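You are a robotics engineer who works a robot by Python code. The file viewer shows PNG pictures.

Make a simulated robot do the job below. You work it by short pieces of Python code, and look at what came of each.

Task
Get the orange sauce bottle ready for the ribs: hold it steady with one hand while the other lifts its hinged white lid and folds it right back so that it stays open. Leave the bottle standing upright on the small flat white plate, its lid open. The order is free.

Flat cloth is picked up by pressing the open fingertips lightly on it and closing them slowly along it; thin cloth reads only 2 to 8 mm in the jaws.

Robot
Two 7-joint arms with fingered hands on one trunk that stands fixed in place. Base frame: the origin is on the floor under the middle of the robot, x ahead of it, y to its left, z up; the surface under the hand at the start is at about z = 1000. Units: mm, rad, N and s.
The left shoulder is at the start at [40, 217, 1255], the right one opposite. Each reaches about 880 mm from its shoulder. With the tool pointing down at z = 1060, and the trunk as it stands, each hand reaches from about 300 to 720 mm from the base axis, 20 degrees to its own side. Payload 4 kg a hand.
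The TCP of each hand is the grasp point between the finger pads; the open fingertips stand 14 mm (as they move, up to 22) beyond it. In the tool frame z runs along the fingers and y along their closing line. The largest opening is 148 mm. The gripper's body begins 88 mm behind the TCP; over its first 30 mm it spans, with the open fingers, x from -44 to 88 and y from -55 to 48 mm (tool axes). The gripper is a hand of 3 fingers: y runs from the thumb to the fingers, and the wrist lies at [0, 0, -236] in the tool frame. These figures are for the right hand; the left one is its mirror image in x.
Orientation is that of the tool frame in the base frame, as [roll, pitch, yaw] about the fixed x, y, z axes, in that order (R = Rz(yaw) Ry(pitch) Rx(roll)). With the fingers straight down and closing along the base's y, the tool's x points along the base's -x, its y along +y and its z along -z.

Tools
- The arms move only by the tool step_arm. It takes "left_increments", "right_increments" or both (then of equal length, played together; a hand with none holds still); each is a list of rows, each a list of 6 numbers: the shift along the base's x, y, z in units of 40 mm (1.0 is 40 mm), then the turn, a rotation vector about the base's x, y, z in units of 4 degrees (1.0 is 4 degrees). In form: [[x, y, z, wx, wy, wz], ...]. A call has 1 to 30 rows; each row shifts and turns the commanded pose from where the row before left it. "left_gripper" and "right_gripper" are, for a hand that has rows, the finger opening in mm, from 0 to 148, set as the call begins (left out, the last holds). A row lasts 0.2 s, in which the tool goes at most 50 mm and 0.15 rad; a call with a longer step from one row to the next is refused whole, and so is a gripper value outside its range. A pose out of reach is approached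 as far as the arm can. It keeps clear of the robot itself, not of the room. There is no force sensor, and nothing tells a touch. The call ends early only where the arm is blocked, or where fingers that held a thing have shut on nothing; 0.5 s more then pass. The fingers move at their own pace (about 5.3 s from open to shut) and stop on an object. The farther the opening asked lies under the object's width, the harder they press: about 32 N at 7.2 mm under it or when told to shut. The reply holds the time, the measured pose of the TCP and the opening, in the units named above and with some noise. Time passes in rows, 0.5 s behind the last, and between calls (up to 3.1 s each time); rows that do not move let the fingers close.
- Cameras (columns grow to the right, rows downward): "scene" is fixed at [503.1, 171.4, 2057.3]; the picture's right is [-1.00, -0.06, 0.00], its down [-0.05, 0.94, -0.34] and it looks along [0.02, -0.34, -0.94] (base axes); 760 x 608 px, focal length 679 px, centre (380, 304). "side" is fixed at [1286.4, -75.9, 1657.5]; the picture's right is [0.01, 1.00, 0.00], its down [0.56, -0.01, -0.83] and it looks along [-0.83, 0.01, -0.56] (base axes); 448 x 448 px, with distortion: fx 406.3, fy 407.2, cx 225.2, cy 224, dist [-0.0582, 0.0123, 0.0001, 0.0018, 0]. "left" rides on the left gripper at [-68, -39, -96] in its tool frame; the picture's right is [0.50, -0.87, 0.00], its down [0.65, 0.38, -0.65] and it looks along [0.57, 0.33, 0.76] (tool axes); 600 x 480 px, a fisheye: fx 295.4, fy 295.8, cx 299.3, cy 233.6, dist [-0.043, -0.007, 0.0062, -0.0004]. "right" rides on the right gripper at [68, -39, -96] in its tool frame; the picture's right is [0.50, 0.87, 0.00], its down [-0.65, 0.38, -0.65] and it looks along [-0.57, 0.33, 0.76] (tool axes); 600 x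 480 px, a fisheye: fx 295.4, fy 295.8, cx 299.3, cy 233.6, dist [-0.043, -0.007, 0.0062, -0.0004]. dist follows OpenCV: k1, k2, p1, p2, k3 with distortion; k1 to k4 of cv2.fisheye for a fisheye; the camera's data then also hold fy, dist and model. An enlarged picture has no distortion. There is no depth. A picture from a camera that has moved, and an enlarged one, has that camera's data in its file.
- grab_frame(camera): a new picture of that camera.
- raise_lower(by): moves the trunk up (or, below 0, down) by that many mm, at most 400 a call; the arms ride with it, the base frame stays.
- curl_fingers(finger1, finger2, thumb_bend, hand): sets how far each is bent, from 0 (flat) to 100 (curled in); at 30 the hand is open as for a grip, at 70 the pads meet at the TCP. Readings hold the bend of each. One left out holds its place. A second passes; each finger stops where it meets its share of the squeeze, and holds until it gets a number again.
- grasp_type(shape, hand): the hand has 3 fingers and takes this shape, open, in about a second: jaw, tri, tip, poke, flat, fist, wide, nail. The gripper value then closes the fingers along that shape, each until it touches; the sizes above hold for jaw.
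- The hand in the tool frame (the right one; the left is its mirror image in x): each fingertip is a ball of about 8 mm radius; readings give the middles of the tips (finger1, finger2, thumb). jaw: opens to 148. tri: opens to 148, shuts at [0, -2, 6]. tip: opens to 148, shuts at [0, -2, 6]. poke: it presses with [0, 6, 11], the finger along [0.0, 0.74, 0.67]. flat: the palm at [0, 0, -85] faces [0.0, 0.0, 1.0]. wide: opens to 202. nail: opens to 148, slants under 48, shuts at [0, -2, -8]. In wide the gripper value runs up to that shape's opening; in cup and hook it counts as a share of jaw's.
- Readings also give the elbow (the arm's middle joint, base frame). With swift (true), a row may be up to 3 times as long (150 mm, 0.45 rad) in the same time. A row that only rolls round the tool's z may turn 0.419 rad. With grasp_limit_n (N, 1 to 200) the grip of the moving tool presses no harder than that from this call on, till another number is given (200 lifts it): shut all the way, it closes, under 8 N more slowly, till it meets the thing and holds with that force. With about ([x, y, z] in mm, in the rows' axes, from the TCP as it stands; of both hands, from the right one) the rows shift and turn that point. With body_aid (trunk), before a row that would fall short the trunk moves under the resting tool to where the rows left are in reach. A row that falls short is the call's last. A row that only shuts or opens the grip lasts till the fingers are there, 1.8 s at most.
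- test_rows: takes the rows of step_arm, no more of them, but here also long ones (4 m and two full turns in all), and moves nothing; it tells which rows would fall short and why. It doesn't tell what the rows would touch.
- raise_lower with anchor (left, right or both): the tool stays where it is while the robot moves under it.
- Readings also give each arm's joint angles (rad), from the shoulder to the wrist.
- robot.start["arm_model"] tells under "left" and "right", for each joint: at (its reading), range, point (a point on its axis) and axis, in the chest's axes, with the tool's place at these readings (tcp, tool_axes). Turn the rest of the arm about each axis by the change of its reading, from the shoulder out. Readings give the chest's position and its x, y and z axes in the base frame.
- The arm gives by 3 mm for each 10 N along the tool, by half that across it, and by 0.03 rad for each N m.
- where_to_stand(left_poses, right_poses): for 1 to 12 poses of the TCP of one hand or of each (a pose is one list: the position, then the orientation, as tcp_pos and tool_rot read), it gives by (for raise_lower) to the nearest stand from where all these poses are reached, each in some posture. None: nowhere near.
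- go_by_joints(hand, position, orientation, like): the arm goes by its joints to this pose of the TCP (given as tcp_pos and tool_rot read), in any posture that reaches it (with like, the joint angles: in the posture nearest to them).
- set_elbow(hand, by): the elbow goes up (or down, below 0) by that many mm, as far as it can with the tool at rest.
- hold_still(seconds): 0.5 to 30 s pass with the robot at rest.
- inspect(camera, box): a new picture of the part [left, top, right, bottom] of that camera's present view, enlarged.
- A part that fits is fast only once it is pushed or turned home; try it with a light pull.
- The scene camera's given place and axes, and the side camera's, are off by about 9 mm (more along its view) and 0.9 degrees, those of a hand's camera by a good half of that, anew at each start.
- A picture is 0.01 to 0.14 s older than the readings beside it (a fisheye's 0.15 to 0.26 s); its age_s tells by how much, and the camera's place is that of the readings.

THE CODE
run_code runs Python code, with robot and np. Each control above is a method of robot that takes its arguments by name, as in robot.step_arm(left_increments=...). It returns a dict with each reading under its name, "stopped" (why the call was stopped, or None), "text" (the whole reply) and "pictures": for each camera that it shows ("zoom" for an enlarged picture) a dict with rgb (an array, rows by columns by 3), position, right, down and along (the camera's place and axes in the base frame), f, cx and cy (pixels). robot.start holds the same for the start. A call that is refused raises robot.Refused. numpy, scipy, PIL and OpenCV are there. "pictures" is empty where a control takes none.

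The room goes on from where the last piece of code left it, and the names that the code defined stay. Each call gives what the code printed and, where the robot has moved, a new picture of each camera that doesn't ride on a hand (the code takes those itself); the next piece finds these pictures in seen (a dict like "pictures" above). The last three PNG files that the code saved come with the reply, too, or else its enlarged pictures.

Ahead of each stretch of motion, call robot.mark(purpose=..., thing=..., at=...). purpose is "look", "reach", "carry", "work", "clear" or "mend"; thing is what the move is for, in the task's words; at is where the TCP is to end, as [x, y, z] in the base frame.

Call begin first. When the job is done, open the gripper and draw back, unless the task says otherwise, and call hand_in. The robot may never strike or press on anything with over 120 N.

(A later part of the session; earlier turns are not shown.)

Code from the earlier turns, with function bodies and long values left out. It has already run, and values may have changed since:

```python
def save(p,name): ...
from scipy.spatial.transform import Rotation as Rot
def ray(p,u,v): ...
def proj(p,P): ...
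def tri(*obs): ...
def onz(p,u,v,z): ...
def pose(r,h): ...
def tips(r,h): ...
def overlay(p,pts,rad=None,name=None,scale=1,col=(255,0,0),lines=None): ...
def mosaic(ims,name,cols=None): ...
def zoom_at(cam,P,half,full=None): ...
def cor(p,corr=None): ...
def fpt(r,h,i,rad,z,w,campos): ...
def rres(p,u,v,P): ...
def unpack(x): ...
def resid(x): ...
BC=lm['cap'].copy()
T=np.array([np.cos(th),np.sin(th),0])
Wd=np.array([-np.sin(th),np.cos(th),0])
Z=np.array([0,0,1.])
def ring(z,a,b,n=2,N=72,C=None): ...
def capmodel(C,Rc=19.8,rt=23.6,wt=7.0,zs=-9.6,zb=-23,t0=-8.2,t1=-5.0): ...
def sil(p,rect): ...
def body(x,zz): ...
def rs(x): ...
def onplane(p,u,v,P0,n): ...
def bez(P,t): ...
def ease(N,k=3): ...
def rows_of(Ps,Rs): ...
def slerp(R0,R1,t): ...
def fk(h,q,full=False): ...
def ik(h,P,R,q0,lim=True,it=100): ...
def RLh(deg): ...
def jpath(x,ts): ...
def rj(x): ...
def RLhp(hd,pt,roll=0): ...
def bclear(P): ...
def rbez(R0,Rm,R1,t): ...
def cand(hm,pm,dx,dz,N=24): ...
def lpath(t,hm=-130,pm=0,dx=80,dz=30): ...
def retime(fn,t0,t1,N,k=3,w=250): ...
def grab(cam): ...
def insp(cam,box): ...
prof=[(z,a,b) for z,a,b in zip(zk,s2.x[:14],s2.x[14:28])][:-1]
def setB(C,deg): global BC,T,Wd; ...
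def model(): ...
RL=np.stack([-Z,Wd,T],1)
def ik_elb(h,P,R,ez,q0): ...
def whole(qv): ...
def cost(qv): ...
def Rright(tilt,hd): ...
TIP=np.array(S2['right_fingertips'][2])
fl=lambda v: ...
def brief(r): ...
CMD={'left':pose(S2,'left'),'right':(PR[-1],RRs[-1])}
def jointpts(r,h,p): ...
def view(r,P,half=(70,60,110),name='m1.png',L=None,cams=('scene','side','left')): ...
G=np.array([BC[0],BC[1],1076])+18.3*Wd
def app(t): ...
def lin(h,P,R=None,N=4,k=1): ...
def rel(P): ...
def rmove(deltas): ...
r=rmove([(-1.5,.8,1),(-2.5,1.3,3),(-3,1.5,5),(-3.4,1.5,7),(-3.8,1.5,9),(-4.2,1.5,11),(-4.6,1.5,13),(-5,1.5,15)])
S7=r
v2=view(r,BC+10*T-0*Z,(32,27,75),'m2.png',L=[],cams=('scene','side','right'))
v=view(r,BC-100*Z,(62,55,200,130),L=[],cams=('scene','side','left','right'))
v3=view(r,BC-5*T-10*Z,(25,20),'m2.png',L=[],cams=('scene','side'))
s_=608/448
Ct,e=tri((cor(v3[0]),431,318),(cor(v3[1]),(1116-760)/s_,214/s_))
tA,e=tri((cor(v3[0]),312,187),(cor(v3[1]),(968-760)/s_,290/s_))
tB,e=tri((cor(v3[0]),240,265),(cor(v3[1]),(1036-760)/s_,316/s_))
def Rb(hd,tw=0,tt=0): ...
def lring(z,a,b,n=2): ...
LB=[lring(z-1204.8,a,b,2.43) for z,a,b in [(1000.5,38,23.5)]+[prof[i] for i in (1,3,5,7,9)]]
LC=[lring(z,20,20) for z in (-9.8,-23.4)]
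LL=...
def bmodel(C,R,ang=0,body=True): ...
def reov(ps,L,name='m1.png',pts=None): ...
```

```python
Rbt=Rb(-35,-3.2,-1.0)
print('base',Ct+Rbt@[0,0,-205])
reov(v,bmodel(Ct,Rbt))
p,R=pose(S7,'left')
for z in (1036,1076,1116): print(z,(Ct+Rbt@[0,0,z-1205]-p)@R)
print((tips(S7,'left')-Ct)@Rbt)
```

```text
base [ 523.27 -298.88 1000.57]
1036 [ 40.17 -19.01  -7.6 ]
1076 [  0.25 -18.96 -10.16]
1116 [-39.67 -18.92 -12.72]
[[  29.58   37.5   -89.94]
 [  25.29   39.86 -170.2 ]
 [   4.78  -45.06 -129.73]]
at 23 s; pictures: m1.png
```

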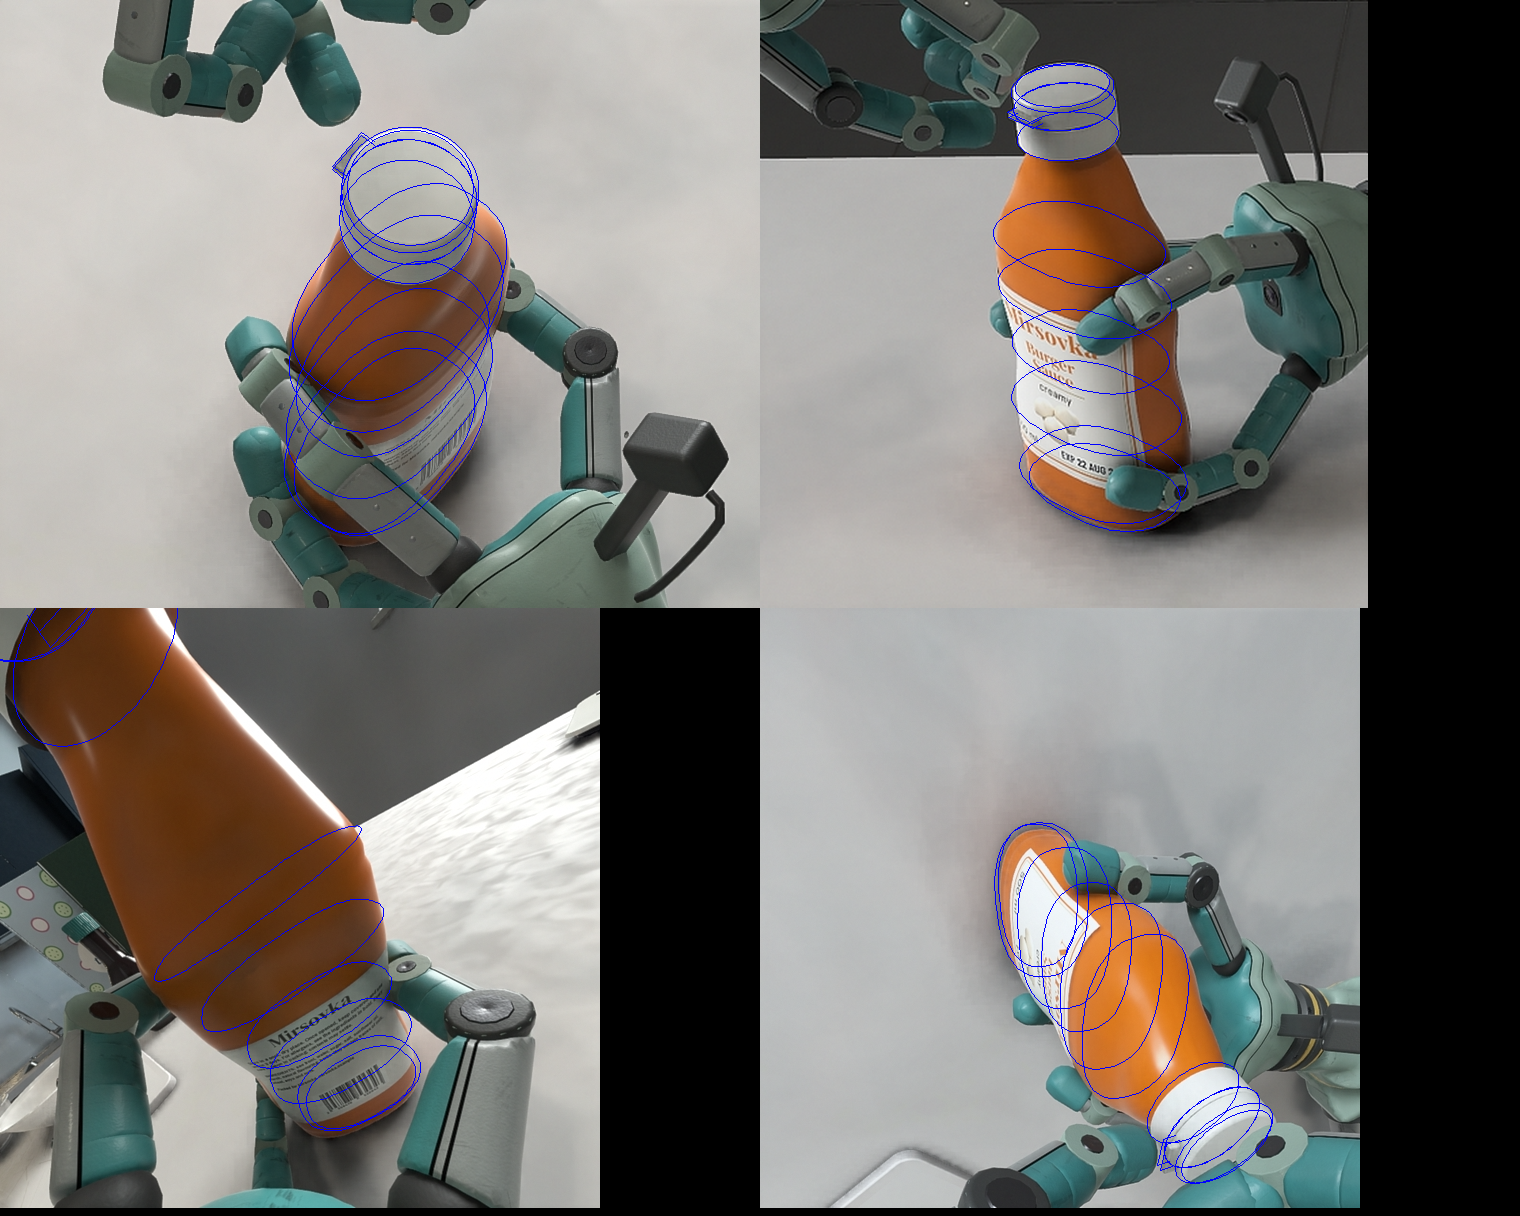

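```python
Rbt=Rb(-35,-2.7,0.2)
Bm=Ct+Rbt@[0,0,-129];Bb=Ct+Rbt@[0,0,-205];print(Bm,Bb)
q7=np.array(S7['left_joint angles'])
Rz=lambda d:Rot.from_euler('z',d,degrees=True).as_matrix()
for rot,sh in ((25,[0,0,0]),(30,[0,30,0]),(35,[0,50,0])):
    sh=np.array(sh,float)
    PA=Bm+Rz(rot)@(G-Bm)+sh;RA=Rz(rot)@RL
    RF=RLh(-125+rot);PF=np.array([Bb[0],Bb[1],1085])+sh+9*RF[:,1]
    print(rot,sh,PA,PF)
    for ez in (1080,1120,1160,1200):
        qa=ik_elb('left',PA,RA,ez,q7);qf=ik_elb('left',PF,RF,ez,[1.3,-.2,-1.8,.6,-2.,0.9,-1.5]);qg=ik_elb('left',PF,RF,ez,[1.3,-.2,-1.8,.6,0.5,0.5,-3.])
        print('  ',ez,qa,qf,qg)
    print(robot.test_rows(left_increments=rows_of([G,PA,PF],[RL,RA,RF]))['text'].split('\n')[0])
```

```text
[ 521.18 -292.5  1076.36] [ 524.27 -294.33 1000.44]
25 [0. 0. 0.] [ 537.14 -281.95 1076.  ] [ 533.13 -295.9  1085.  ]
   1080 [ 1.05 -0.25 -1.61  1.47 -0.05 -1.53 -2.73] [ 0.94 -0.4  -0.28  0.7  -2.05  1.5  -3.45] [ 0.94 -0.4  -0.28  0.7  -2.05  1.5  -3.45]
   1120 [ 1.19 -0.27 -1.77  1.47  0.1  -1.63 -2.53] [ 1.15 -0.18 -1.23  0.69 -0.82  1.08 -3.52] [ 1.15 -0.18 -1.23  0.69 -0.82  1.08 -3.52]
   1160 [ 1.32 -0.3  -1.92  1.47  0.25 -1.7  -2.34] [ 1.32 -0.17 -1.73  0.69 -0.13  1.03 -3.76] [ 1.32 -0.17 -1.73  0.69 -0.13  1.03 -3.76]
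   1200 [ 1.45 -0.35 -2.06  1.47  0.4  -1.75 -2.15] [ 1.47 -0.23 -2.24  0.69  0.5   1.15 -4.04] [ 1.47 -0.23 -2.24  0.69  0.5   1.15 -4.04]
every row is in reach
30 [ 0. 30.  0.] [ 536.16 -250.6  1076.  ] [ 533.23 -265.12 1085.  ]
   1080 [ 1.06 -0.22 -1.64  1.55  0.02 -1.71 -2.66] [ 1.03 -0.05 -1.07  1.   -1.06  0.91 -3.25] [ 1.03 -0.05 -1.07  1.   -1.06  0.91 -3.25]
   1120 [ 1.19 -0.24 -1.78  1.55  0.19 -1.81 -2.46] [ 1.18 -0.   -1.42  1.   -0.51  0.78 -3.48] [ 1.18 -0.   -1.42  1.   -0.51  0.78 -3.48]
   1160 [ 1.32 -0.27 -1.92  1.55  0.35 -1.88 -2.26] [ 1.32 -0.   -1.72  1.    0.01  0.77 -3.77] [ 1.32 -0.   -1.72  1.    0.01  0.77 -3.77]
   1200 [ 1.45 -0.33 -2.06  1.55  0.51 -1.92 -2.07] [ 1.46 -0.04 -2.03  1.    0.47  0.87 -4.06] [ 1.46 -0.04 -2.03  1.    0.47  0.87 -4.06]
every row is in reach
35 [ 0. 50.  0.] [ 535.07 -229.34 1076.  ] [ 533.27 -244.33 1085.  ]
   1080 [ 1.06 -0.21 -1.65  1.57  0.09 -1.86 -2.59] [ 1.05  0.07 -1.2   1.19 -0.9   0.67 -3.17] [ 1.05  0.07 -1.2   1.19 -0.9   0.67 -3.17]
   1120 [ 1.19 -0.23 -1.79  1.57  0.28 -1.96 -2.38] [ 1.19  0.1  -1.47  1.19 -0.36  0.57 -3.47] [ 1.19  0.1  -1.47  1.19 -0.36  0.57 -3.47]
   1160 [ 1.32 -0.27 -1.93  1.57  0.46 -2.04 -2.18] [ 1.32  0.1  -1.73  1.19  0.18  0.58 -3.85] [ 1.32  0.1  -1.73  1.19  0.18  0.58 -3.85]
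   1200 [ 1.45 -0.33 -2.06  1.57  0.63 -2.07 -1.99] [ 1.46  0.06 -1.98  1.2  -2.17 -0.69 -0.67] [ 1.46  0.06 -1.98  1.19  0.62  0.69 -4.16]
every row is in reach
at 23 s; pictures: scene, side
```

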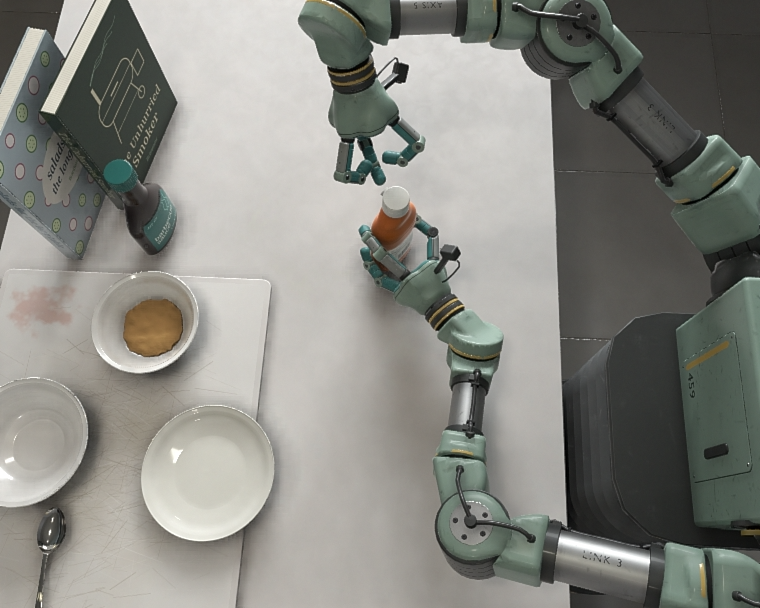

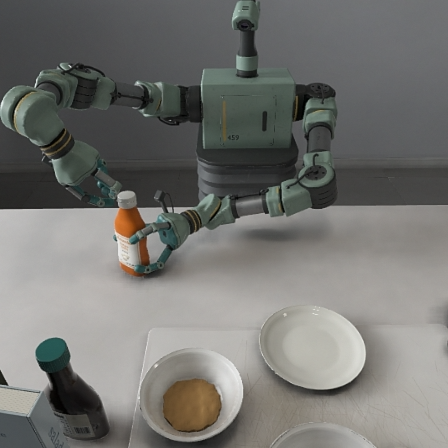

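```python
TL=RL[:,2].copy();WL=RL[:,1].copy()
B0=np.array([Bb[0],Bb[1],1204.6])
P0,R0=CMD['right']
Rd=Rright(0,85)
above=B0+32*Z
t=ease(9,2)
PR=bez([P0,P0+[4,-6,30],above+[3,-5,2],above],t**0.8);RRs=slerp(R0,Rd,t)
rowsR=rows_of(PR,RRs)
Rd2=Rright(0,85-105);Rp=Rright(27,40);T2=-WL
seq=rows_of([above,B0-8*Z,B0-8*Z,B0+35*Z,B0+42*T2+25*Z,B0+30*T2-10*Z,B0-15*T2+35*Z,B0-55*T2+10*Z],[Rd,Rd,Rd2,Rd2,Rp,Rp,Rp,Rp])
print(robot.test_rows(right_increments=rowsR+seq)['text'])
q=S7['right_joint angles']
for P_,R_ in zip([above,B0-8*Z,B0-8*Z,B0+30*T2-10*Z,B0-55*T2+10*Z],[Rd,Rd,Rd2,Rp,Rp]):
    q,e=ik('right',P_,R_,q);print(q,round(e,4),fk('right',q,True)[2][3])
print(np.round(PR+RRs@TIP-B0,1))
```

```text
right hand would fall short: row 11, 12, 13 (row 11: joint 1, 7 at its end (1 is at the shoulder); short by 1.0 mm and 0.401 rad; another posture of the arm reaches the last pose; with body_aid the robot looks for a place from which the rows are in reach)
right fingertips at the last pose, as now bent (base frame): [[549.0, -249.0, 1249.0], [570.0, -275.0, 1249.0], [566.0, -256.0, 1211.0]]
[-0.84  2.48  1.01  1.38 -1.67  1.98  1.58] 0.0 [ 277.52 -422.28 1444.  ]
[-0.91  2.44  1.03  1.46 -1.68  1.88  1.67] 0.0 [ 282.53 -434.13 1423.39]
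[-1.15  2.37  1.92  1.55 -2.68  2.77  3.  ] 0.5095 [ 292.58 -452.54 1378.03]
[-1.15  1.99  1.52  1.85 -1.81  1.63  2.69] 0.0001 [ 201.99 -538.69 1324.55]
[-1.15  2.23  1.49  1.63 -1.79  1.59  2.71] 0.0001 [ 267.06 -487.9  1352.68]
[[ 18.6 -25.7  -3.1]
 [ 19.2 -26.7   5.7]
 [ 17.8 -24.7  14.8]
 [ 15.  -20.8  20.2]
 [ 11.6 -16.2  23.5]
 [  8.2 -11.4  25.3]
 [  5.1  -7.1  26.1]
 [  2.5  -3.5  26.2]
 [  0.7  -1.1  25.9]
 [  0.2  -0.3  25.6]]
at 23 s; pictures: scene, side
```

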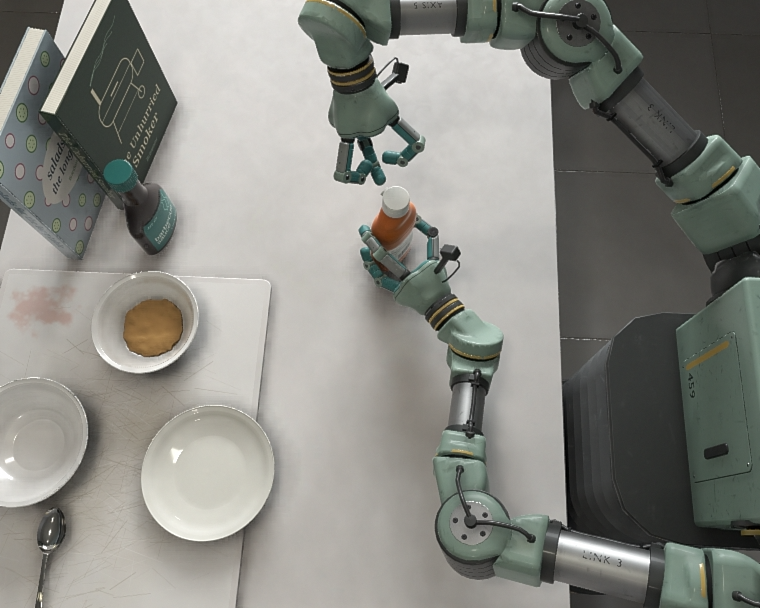

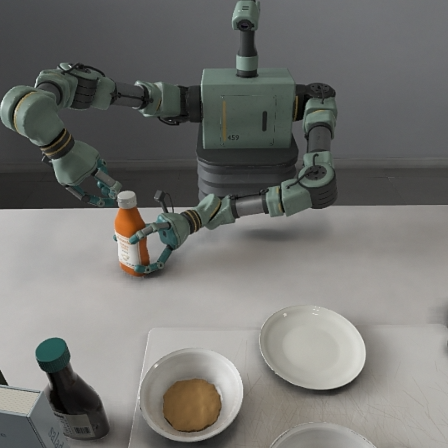

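```python
Rd=Rright(0,187);Rd2=Rright(0,82);Rp=Rright(27,58)
N=12;t=ease(N,2)
PR=bez([P0,P0+[5,-8,32],above+[3,-5,2],above],t**0.75);RRs=slerp(R0,Rd,t)
rowsR=rows_of(PR,RRs);print(np.linalg.norm(np.array(rowsR)[:,3:],axis=1).max()*4)
seq=rows_of([above,B0-8*Z,B0-8*Z,B0+35*Z,B0+42*T2+25*Z,B0+30*T2-10*Z,B0-15*T2+35*Z,B0-55*T2+10*Z],[Rd,Rd,Rd2,Rd2,Rp,Rp,Rp,Rp])
tx=robot.test_rows(right_increments=rowsR+seq)['text'];print(tx)
G2=np.array([B0[0],B0[1],1087])+22*WL-3*TL
rowsL=[[0.]*6]*3+lin('left',G2,N=5)+[[0.]*6]*4
assert tx.startswith('every')
robot.mark(purpose='mend',thing='orange sauce bottle',at=fl(B0-8*Z))
r=robot.step_arm(right_increments=rowsR,left_increments=rowsL,left_gripper=138)
CMD['right']=(above,Rd);CMD['left']=(G2,RL);brief(r)
if r['stopped'] is None:
    r=robot.curl_fingers(finger1=50,finger2=50,thumb_bend=50,hand='right');brief(r)
S8=r
v=view(r,B0-80*Z,(62,55,200,130),L=bmodel(B0,Rb(-35)),cams=('scene','side','left','right'))
```

```text
6.680047219035975
every row is in reach
right fingertips at the last pose, as now bent (base frame): [[547.0, -254.0, 1249.0], [575.0, -272.0, 1249.0], [565.0, -255.0, 1211.0]]
left [ 539.2 -278.1 1087.7] z [ 0.64 -0.77 -0.01] open 138.6 tips [[-66.6, 38.7, 6.3], [67.5, 39.3, 5.4], [0.1, -77.9, 6.3]] q [1.346, -0.04, -1.845, 1.618, -0.183, -1.025, -2.545] elbow [395.0, 173.8, 1164.2]
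   err [ 0.01 -0.2   0.7 ] [ 0.13  0.3  -0.03]
right [ 521.7 -292.8 1238.8] z [-0. -0. -1.] open 0.1 tips [[15.8, 9.8, -32.2], [-16.7, 8.6, -31.9], [-0.2, -0.3, 6.4]] q [-0.84, 2.459, 1.044, 1.421, -1.696, 2.004, -0.176] elbow [271.4, -425.8, 1445.5]
   err [-2.57  1.53  2.2 ] [-0.06  0.03 -0.08]
27.0 None [-425.0, 81.0] [6.5, -3.0, 1255.1]
left [ 539.3 -278.1 1087.7] z [ 0.64 -0.77 -0.  ] open 138.6 tips [[-66.6, 38.7, 6.3], [67.5, 39.3, 5.4], [0.1, -77.9, 6.3]] q [1.346, -0.04, -1.845, 1.618, -0.183, -1.025, -2.545] elbow [395.0, 173.8, 1164.2]
   err [ 0.11 -0.2   0.7 ] [0.11 0.25 0.08]
right [ 521.8 -292.8 1238.8] z [-0. -0. -1.] open 48.4 tips [[22.5, 13.2, -7.2], [-22.4, 13.3, -6.6], [-0.3, -44.4, 4.6]] q [-0.84, 2.461, 1.044, 1.421, -1.696, 2.004, -0.178] elbow [274.7, -424.9, 1444.2]
   err [-2.47  1.53  2.2 ] [-0.06  0.03 -0.08]
28.4 None [-425.0, 81.0] [6.6, -3.0, 1255.1]
at 28 s; pictures: scene, side, m1.png
```

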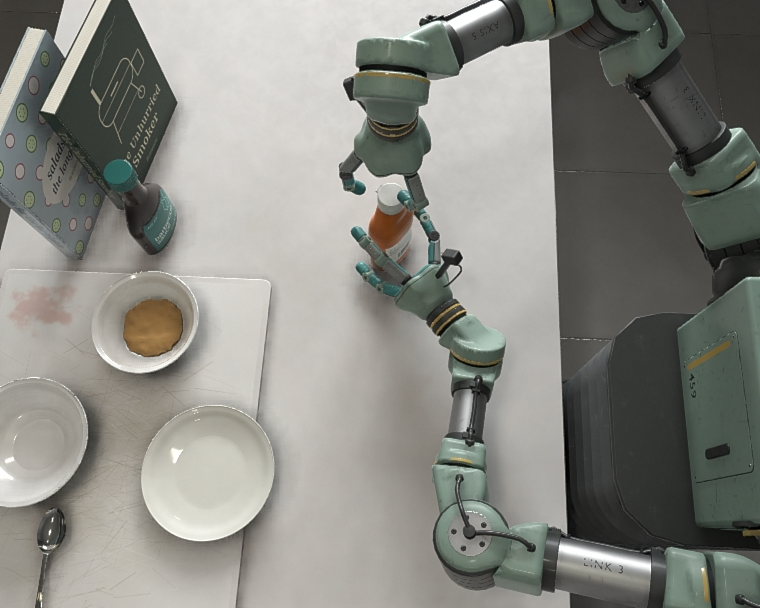

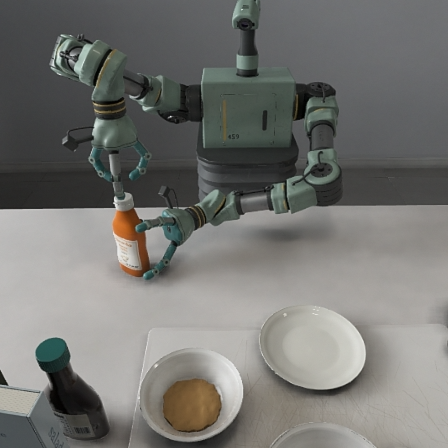

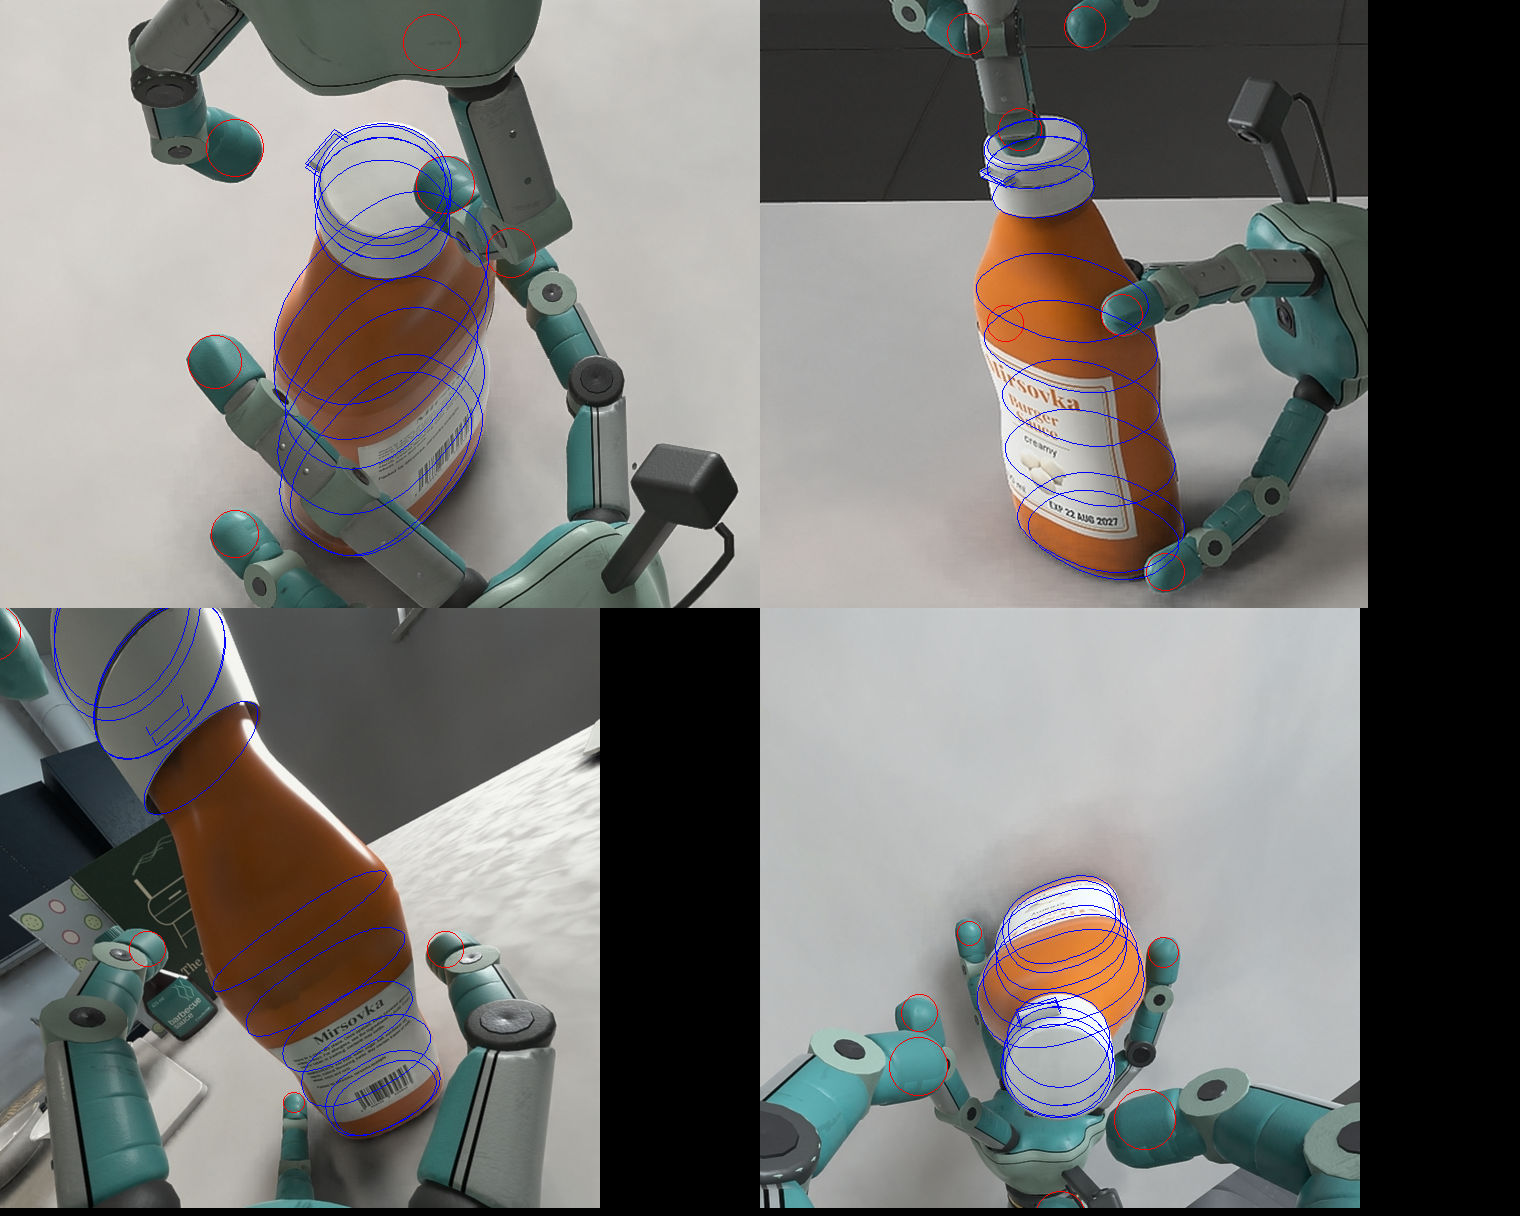

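```python
v3=view(r,B0+5*Z,(45,35,110),'m2.png',L=bmodel(B0,Rb(-35),body=False),cams=('scene','side','right'))
```

```text
at 28 s; pictures: m2.png
```

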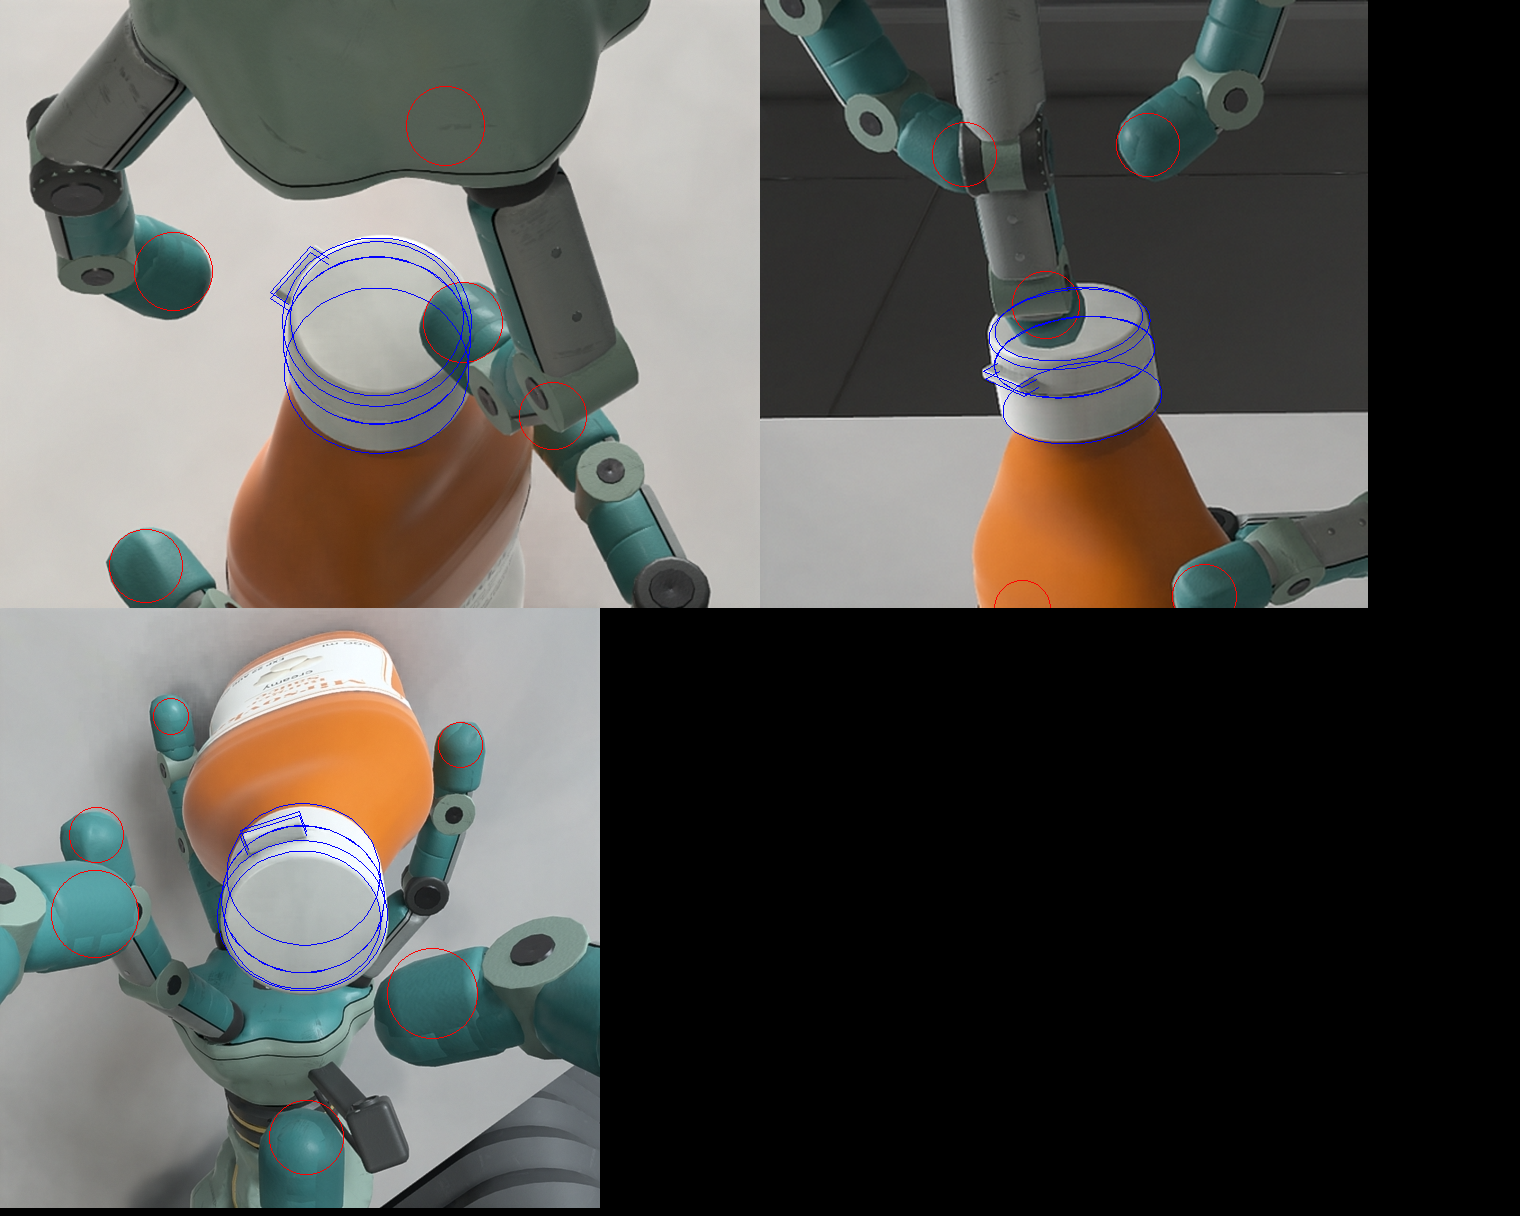

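```python
B0=np.array([523.7,-294.8,1204.6])
CMD['right']=(pose(S8,'right')[0],Rd)
r=robot.step_arm(right_increments=lin('right',B0+20*Z,N=3));CMD['right']=(B0+20*Z,Rd);brief(r)
ft=np.array(r['right_fingertips']);rad=np.linalg.norm(ft[:,:2],axis=1);print(rad)
if rad.min()>37:
    r=robot.step_arm(right_increments=lin('right',B0-9*Z,N=4,k=2));CMD['right']=(B0-9*Z,Rd);brief(r)
v3=view(r,B0,(45,35,110),'m2.png',L=bmodel(B0,Rb(-35),body=False),cams=('scene','side','right'))
```

```text
left [ 539.3 -278.2 1087.7] z [ 0.64 -0.77 -0.  ] open 138.6 tips [[-66.6, 38.7, 6.3], [67.5, 39.3, 5.4], [0.1, -77.9, 6.3]] q [1.346, -0.04, -1.845, 1.618, -0.182, -1.025, -2.545] elbow [395.0, 173.8, 1164.2]
   err [ 0.11 -0.3   0.7 ] [0.11 0.25 0.08]
right [ 522.4 -294.7 1224.7] z [-0. -0. -1.] open 62.4 tips [[38.4, 22.3, 5.2], [-38.6, 22.6, 5.2], [0.4, -44.3, 5.2]] q [-0.86, 2.447, 1.042, 1.443, -1.696, 1.969, -0.152] elbow [274.5, -429.0, 1436.3]
   err [-1.3  0.1  0.1] [-0.06  0.03 -0.08]
29.5 None [-425.0, 81.0] [6.7, -3.1, 1255.1]
[44.41 44.73 44.3 ]
left [ 539.2 -278.2 1087.7] z [ 0.64 -0.77 -0.  ] open 138.6 tips [[-66.6, 38.7, 6.3], [67.5, 39.3, 5.4], [0.1, -77.9, 6.3]] q [1.346, -0.04, -1.845, 1.618, -0.182, -1.025, -2.545] elbow [395.0, 173.8, 1164.2]
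   err [ 0.01 -0.3   0.7 ] [0.11 0.25 0.03]
right [ 523.9 -294.7 1194.9] z [-0. -0. -1.] open 62.7 tips [[38.4, 22.3, 5.2], [-38.6, 22.6, 5.2], [0.4, -44.3, 5.2]] q [-0.904, 2.421, 1.044, 1.499, -1.696, 1.895, -0.084] elbow [277.6, -435.6, 1423.5]
   err [ 0.2  0.1 -0.7] [-0.06  0.03 -0.08]
30.7 None [-425.0, 81.0] [6.6, -3.1, 1255.1]
at 31 s; pictures: scene, side, m2.png
```

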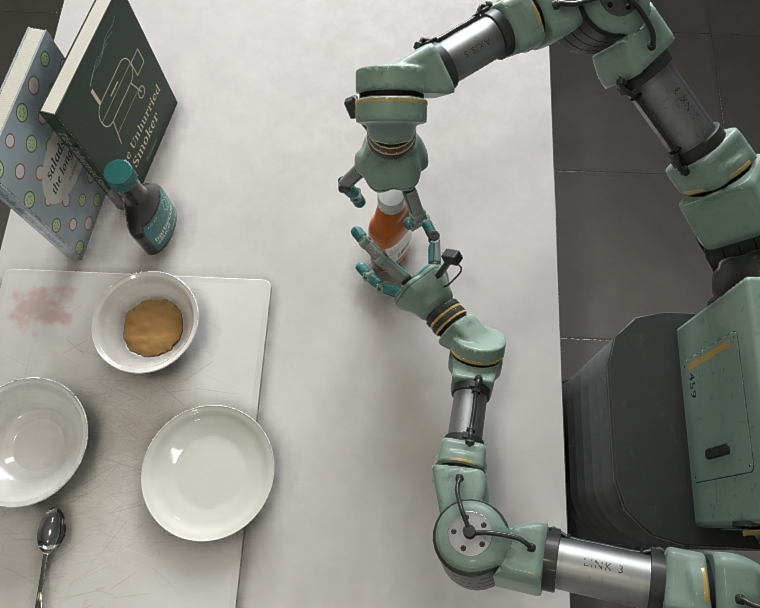

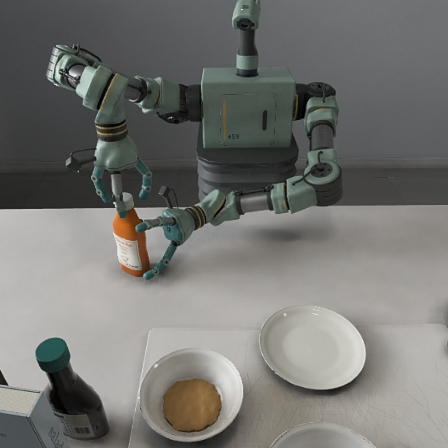

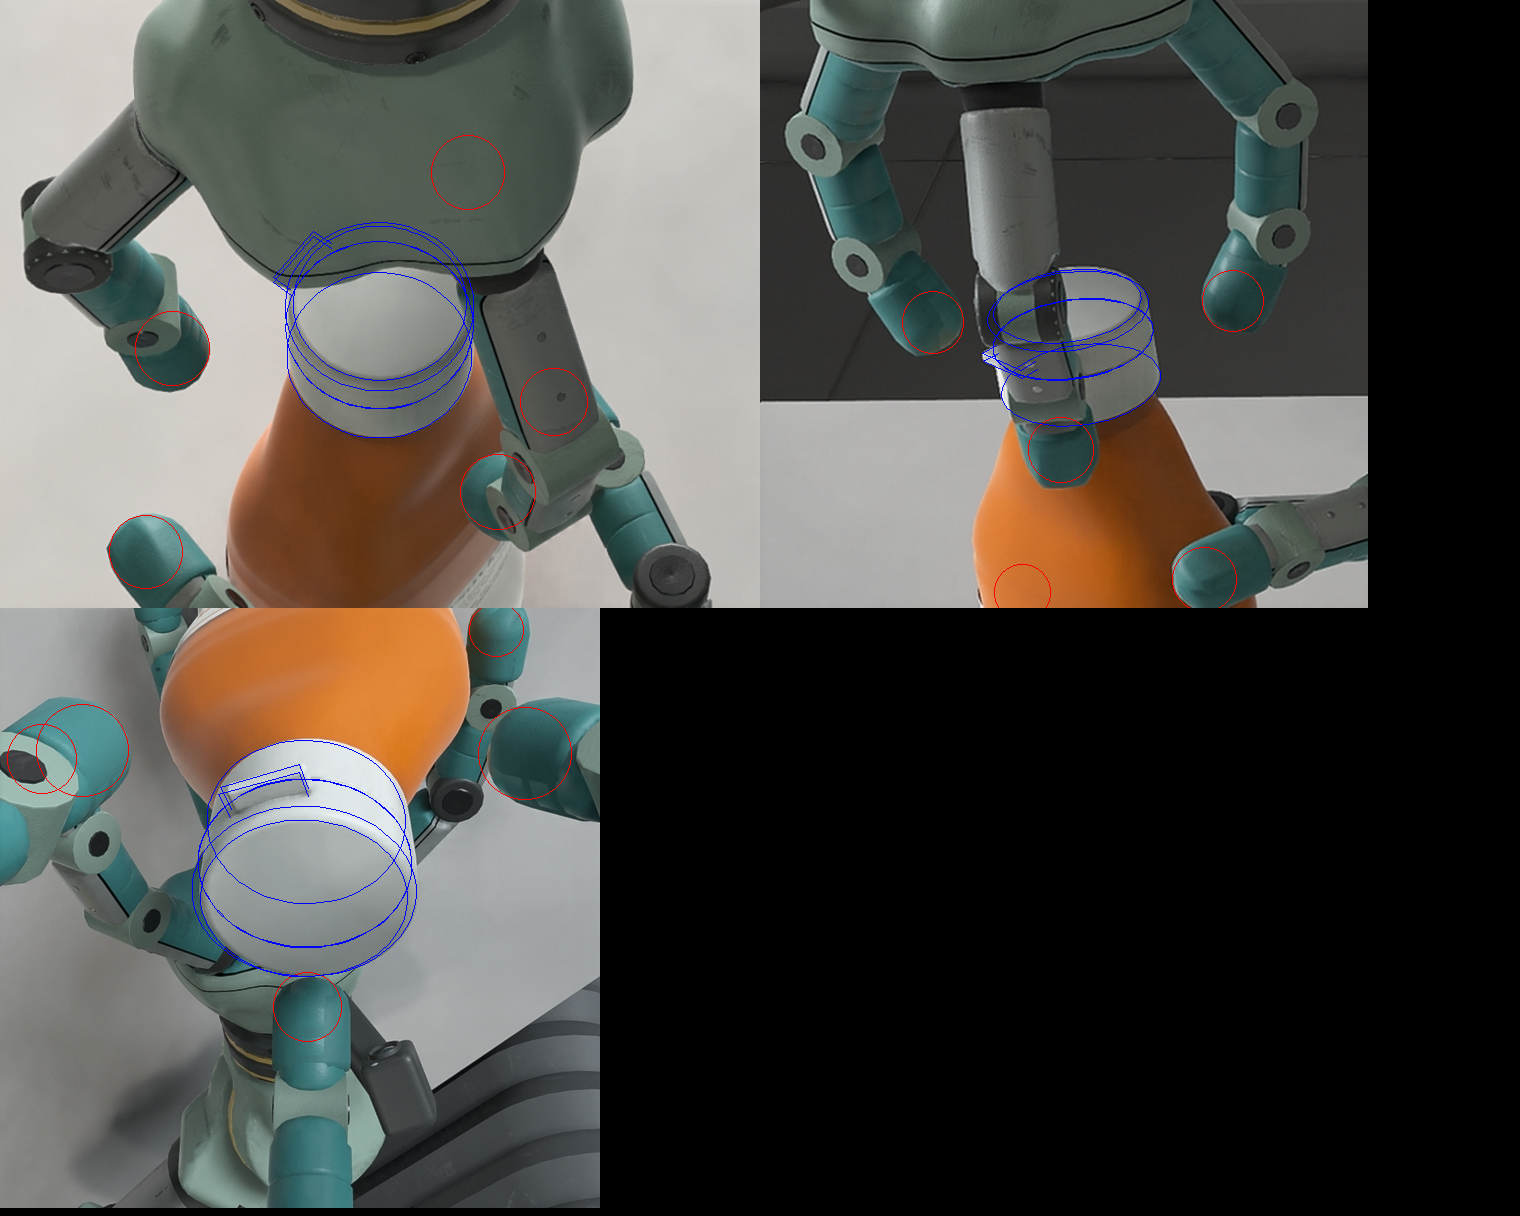

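```python
r=robot.curl_fingers(finger1=63,finger2=63,thumb_bend=63,hand='right');brief(r)
ft=np.array(r['right_fingertips']);rad=np.linalg.norm(ft[:,:2],axis=1);print(rad)
if rad.max()<32:
    rowsR=[[0.]*6]+lin('right',B0-8*Z,Rd2,N=12,k=3)
    r=robot.step_arm(right_increments=rowsR);CMD['right']=(B0-8*Z,Rd2);brief(r)
S9=r
v=view(r,B0-90*Z,(62,55,200,130),L=bmodel(B0,Rb(-140)),cams=('scene','side','left','right'))
```

```text
left [ 539.4 -278.1 1087.6] z [ 0.65 -0.76 -0.  ] open 138.6 tips [[-66.6, 38.7, 6.3], [67.5, 39.3, 5.4], [0.1, -77.9, 6.3]] q [1.346, -0.04, -1.845, 1.618, -0.182, -1.025, -2.545] elbow [395.0, 173.8, 1164.2]
   err [ 0.21 -0.2   0.6 ] [0.11 0.25 0.14]
right [ 524.  -294.7 1194.9] z [-0. -0. -1.] open 26.6 tips [[23.3, 13.6, 7.7], [-23.9, 12.8, 8.1], [0.0, -22.4, 6.4]] q [-0.904, 2.421, 1.042, 1.497, -1.696, 1.897, -0.087] elbow [277.4, -438.2, 1424.7]
   err [ 0.3  0.1 -0.7] [-0.07  0.14 -0.08]
32.0 None [-425.0, 81.0] [6.7, -2.9, 1255.0]
[26.98 27.11 22.4 ]
left [ 539.2 -278.2 1087.7] z [ 0.65 -0.76 -0.  ] open 138.6 tips [[-66.6, 38.7, 6.3], [67.5, 39.3, 5.4], [0.1, -77.9, 6.3]] q [1.346, -0.04, -1.845, 1.62, -0.18, -1.025, -2.545] elbow [395.0, 173.8, 1164.2]
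   err [ 0.01 -0.3   0.7 ] [0.11 0.25 0.14]
right [ 523.9 -293.9 1194.8] z [-0.01  0.01 -1.  ] open 26.5 tips [[22.7, 11.7, 7.6], [-22.5, 12.5, 8.0], [0.2, -22.0, 5.1]] q [-0.955, 2.402, 1.133, 1.492, -1.768, 1.962, 1.73] elbow [284.5, -442.3, 1408.5]
   err [ 0.2  0.9 -1.8] [0.36 0.3  0.12]
35.3 None [-425.0, 81.0] [5.4, -1.7, 1254.9]
at 35 s; pictures: scene, side, m1.png
```

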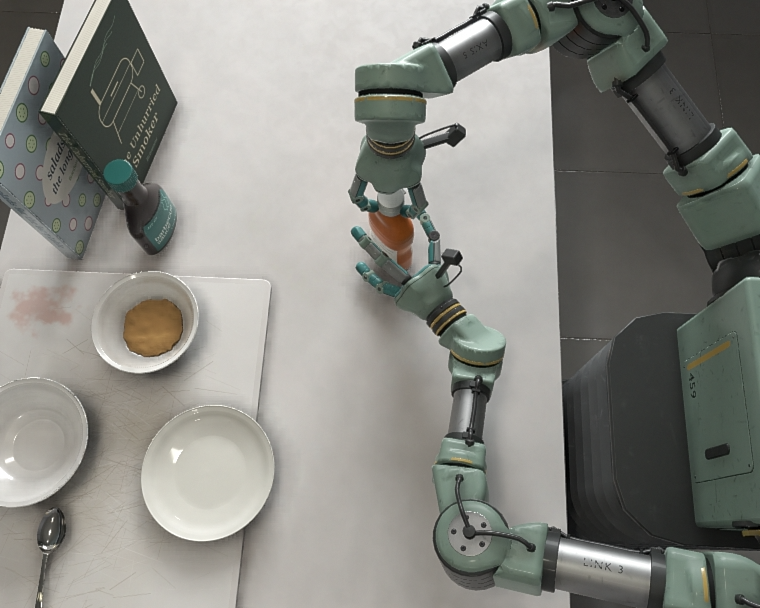

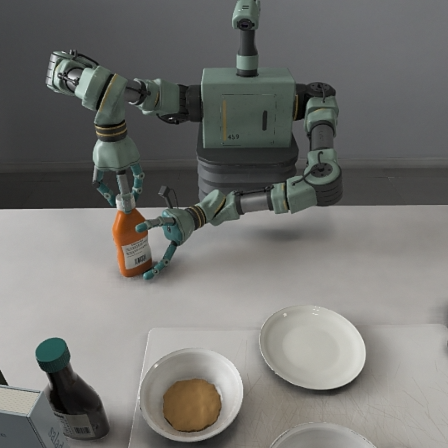

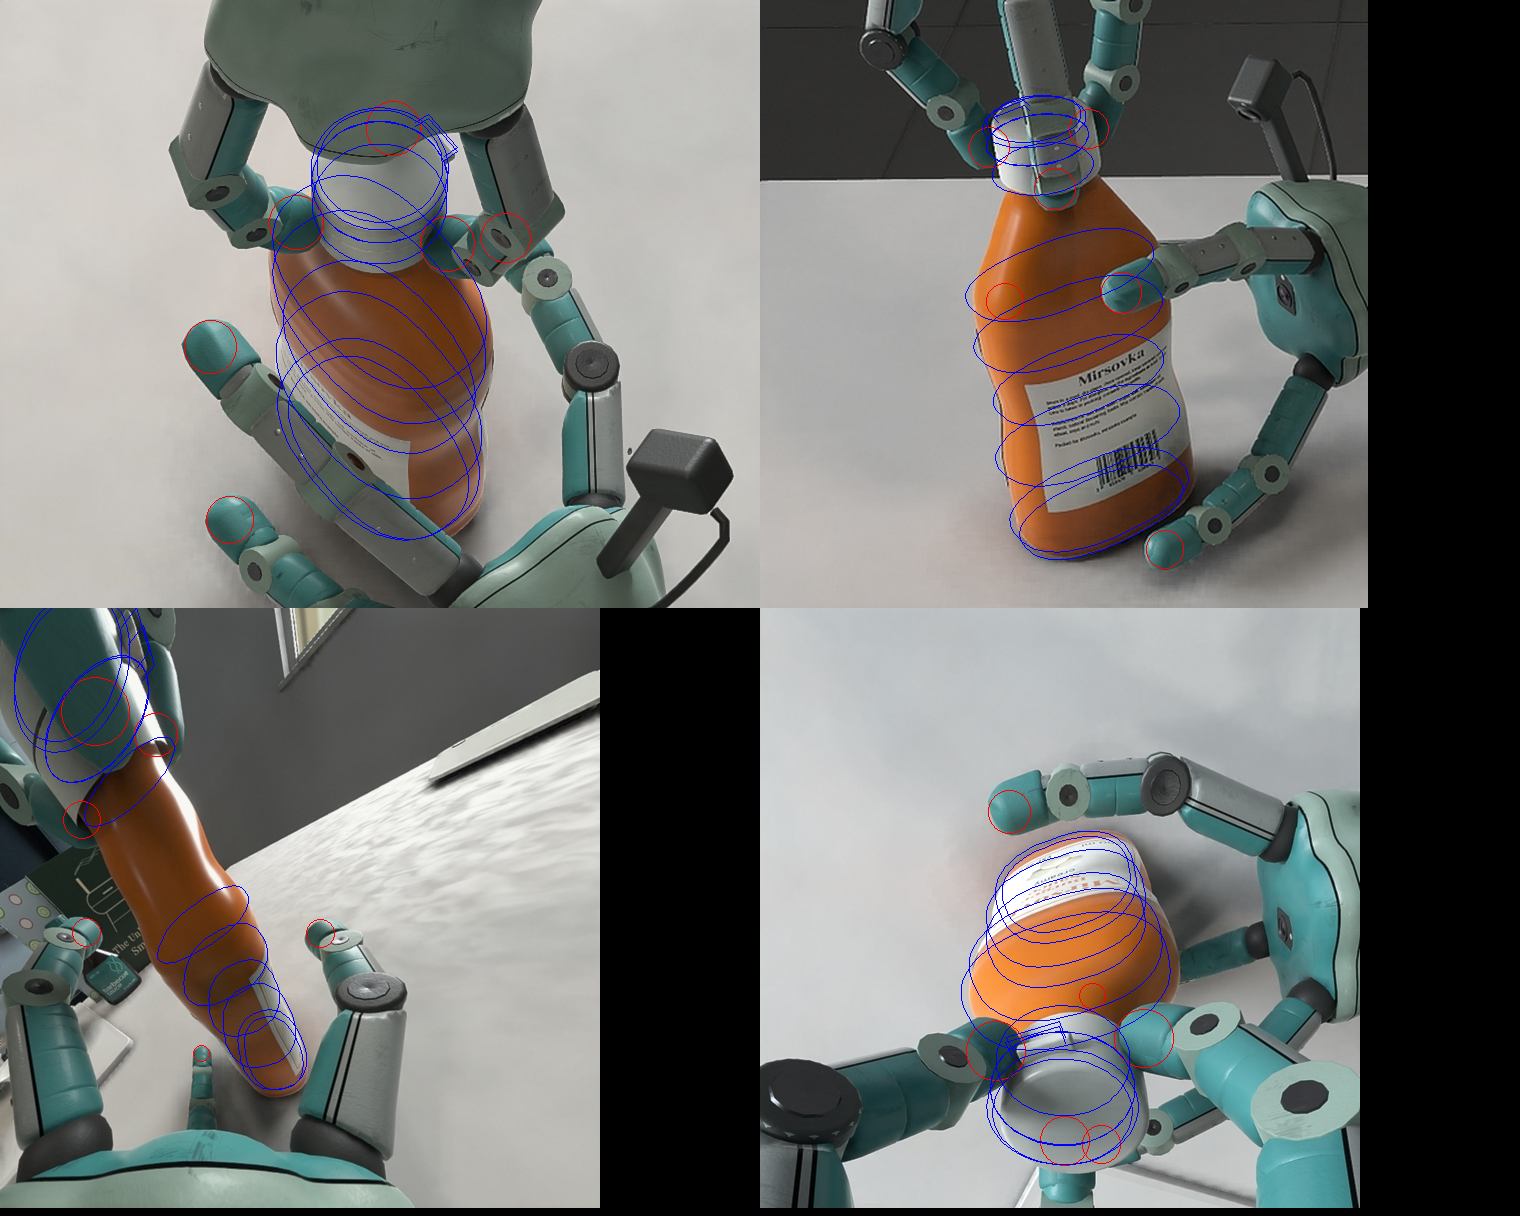

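```python
r=robot.curl_fingers(finger1=52,finger2=52,thumb_bend=52,hand='right');brief(r)
B1=np.array([521.3,-291.5,1204.6]);setB(B1,-141)
P0,R0=CMD['right'];N=9;t=ease(N,2)
up=B1+30*T+32*Z
PR=bez([P0,P0+35*Z,P0+48*Z,up],t);s=np.clip((t-.25)/.75,0,1);RRs=slerp(R0,Rp,s)
G3=np.array([B1[0],B1[1],1087])+13*WL-4*TL
robot.mark(purpose='reach',thing='hinged white lid',at=fl(B1+30*T-11*Z))
r=robot.step_arm(right_increments=rows_of(PR,RRs),left_increments=lin('left',G3,N=N,k=2),left_gripper=92)
CMD['right']=(up,Rp);CMD['left']=(G3,RL);brief(r)
if r['stopped'] is None:
    r=robot.grasp_type(shape='poke',hand='right');brief(r)
S10=r
v=view(r,B1-100*Z,(62,55,200,130),L=bmodel(B1,Rb(-141)),cams=('scene','side','left','right'))
v3=view(r,B1-5*Z,(25,20,70),'m2.png',L=bmodel(B1,Rb(-141),body=False),cams=('scene','side','right'))
```

```text
left [ 539.3 -278.1 1087.7] z [ 0.65 -0.76 -0.01] open 138.6 tips [[-66.6, 38.7, 6.3], [67.5, 39.3, 5.4], [0.1, -77.9, 6.3]] q [1.346, -0.04, -1.845, 1.62, -0.182, -1.025, -2.545] elbow [395.0, 173.8, 1164.2]
   err [ 0.11 -0.2   0.7 ] [0.13 0.31 0.26]
right [ 523.5 -294.3 1195.3] z [-0.  0. -1.] open 57.1 tips [[36.9, 20.3, 6.3], [-36.1, 21.4, 6.1], [0.8, -40.2, 5.9]] q [-0.951, 2.405, 1.129, 1.496, -1.773, 1.965, 1.731] elbow [282.4, -443.2, 1410.5]
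   err [-0.2  0.5 -1.3] [0.06 0.22 0.  ]
36.2 None [-425.0, 81.0] [5.4, -1.7, 1254.9]
left [ 529.  -280.1 1086.6] z [ 0.65 -0.76 -0.  ] open 92.0 tips [[-47.9, 27.3, 5.7], [46.2, 27.3, 5.6], [0.7, -53.9, 5.8]] q [1.335, -0.042, -1.843, 1.644, -0.168, -1.056, -2.553] elbow [394.9, 169.7, 1163.5]
   err [ 0.31 -0.02 -0.4 ] [0.1  0.25 0.14]
right [ 496.3 -311.  1236.4] z [ 0.24  0.38 -0.89] open 56.4 tips [[36.9, 20.3, 6.3], [-36.1, 21.4, 6.1], [0.8, -40.2, 5.9]] q [-0.845, 2.068, 1.185, 1.689, -1.506, 1.625, 2.231] elbow [194.5, -522.6, 1380.7]
   err [-1.69 -0.62 -0.2 ] [-0.16  0.03  0.17]
38.6 None [-425.0, 81.0] [5.7, -3.8, 1254.9]
left [ 529.  -280.1 1086.5] z [ 0.65 -0.76 -0.01] open 92.0 tips [[-47.9, 27.3, 5.7], [46.2, 27.3, 5.6], [0.7, -53.9, 5.8]] q [1.335, -0.044, -1.843, 1.644, -0.168, -1.058, -2.553] elbow [394.9, 169.7, 1163.5]
   err [ 0.31 -0.02 -0.5 ] [0.13 0.31 0.26]
right [ 496.2 -311.2 1236.3] z [ 0.24  0.39 -0.89] open 0.0 tips [[17.0, 9.1, -32.9], [-16.2, 8.4, -32.5], [-0.3, 0.5, 5.6]] q [-0.846, 2.068, 1.185, 1.689, -1.506, 1.627, 2.227] elbow [194.5, -522.6, 1380.7]
   err [-1.79 -0.82 -0.3 ] [-0.05  0.1   0.34]
39.5 None [-425.0, 81.0] [5.8, -3.7, 1254.8]
at 39 s; pictures: scene, side, m1.png, m2.png
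```

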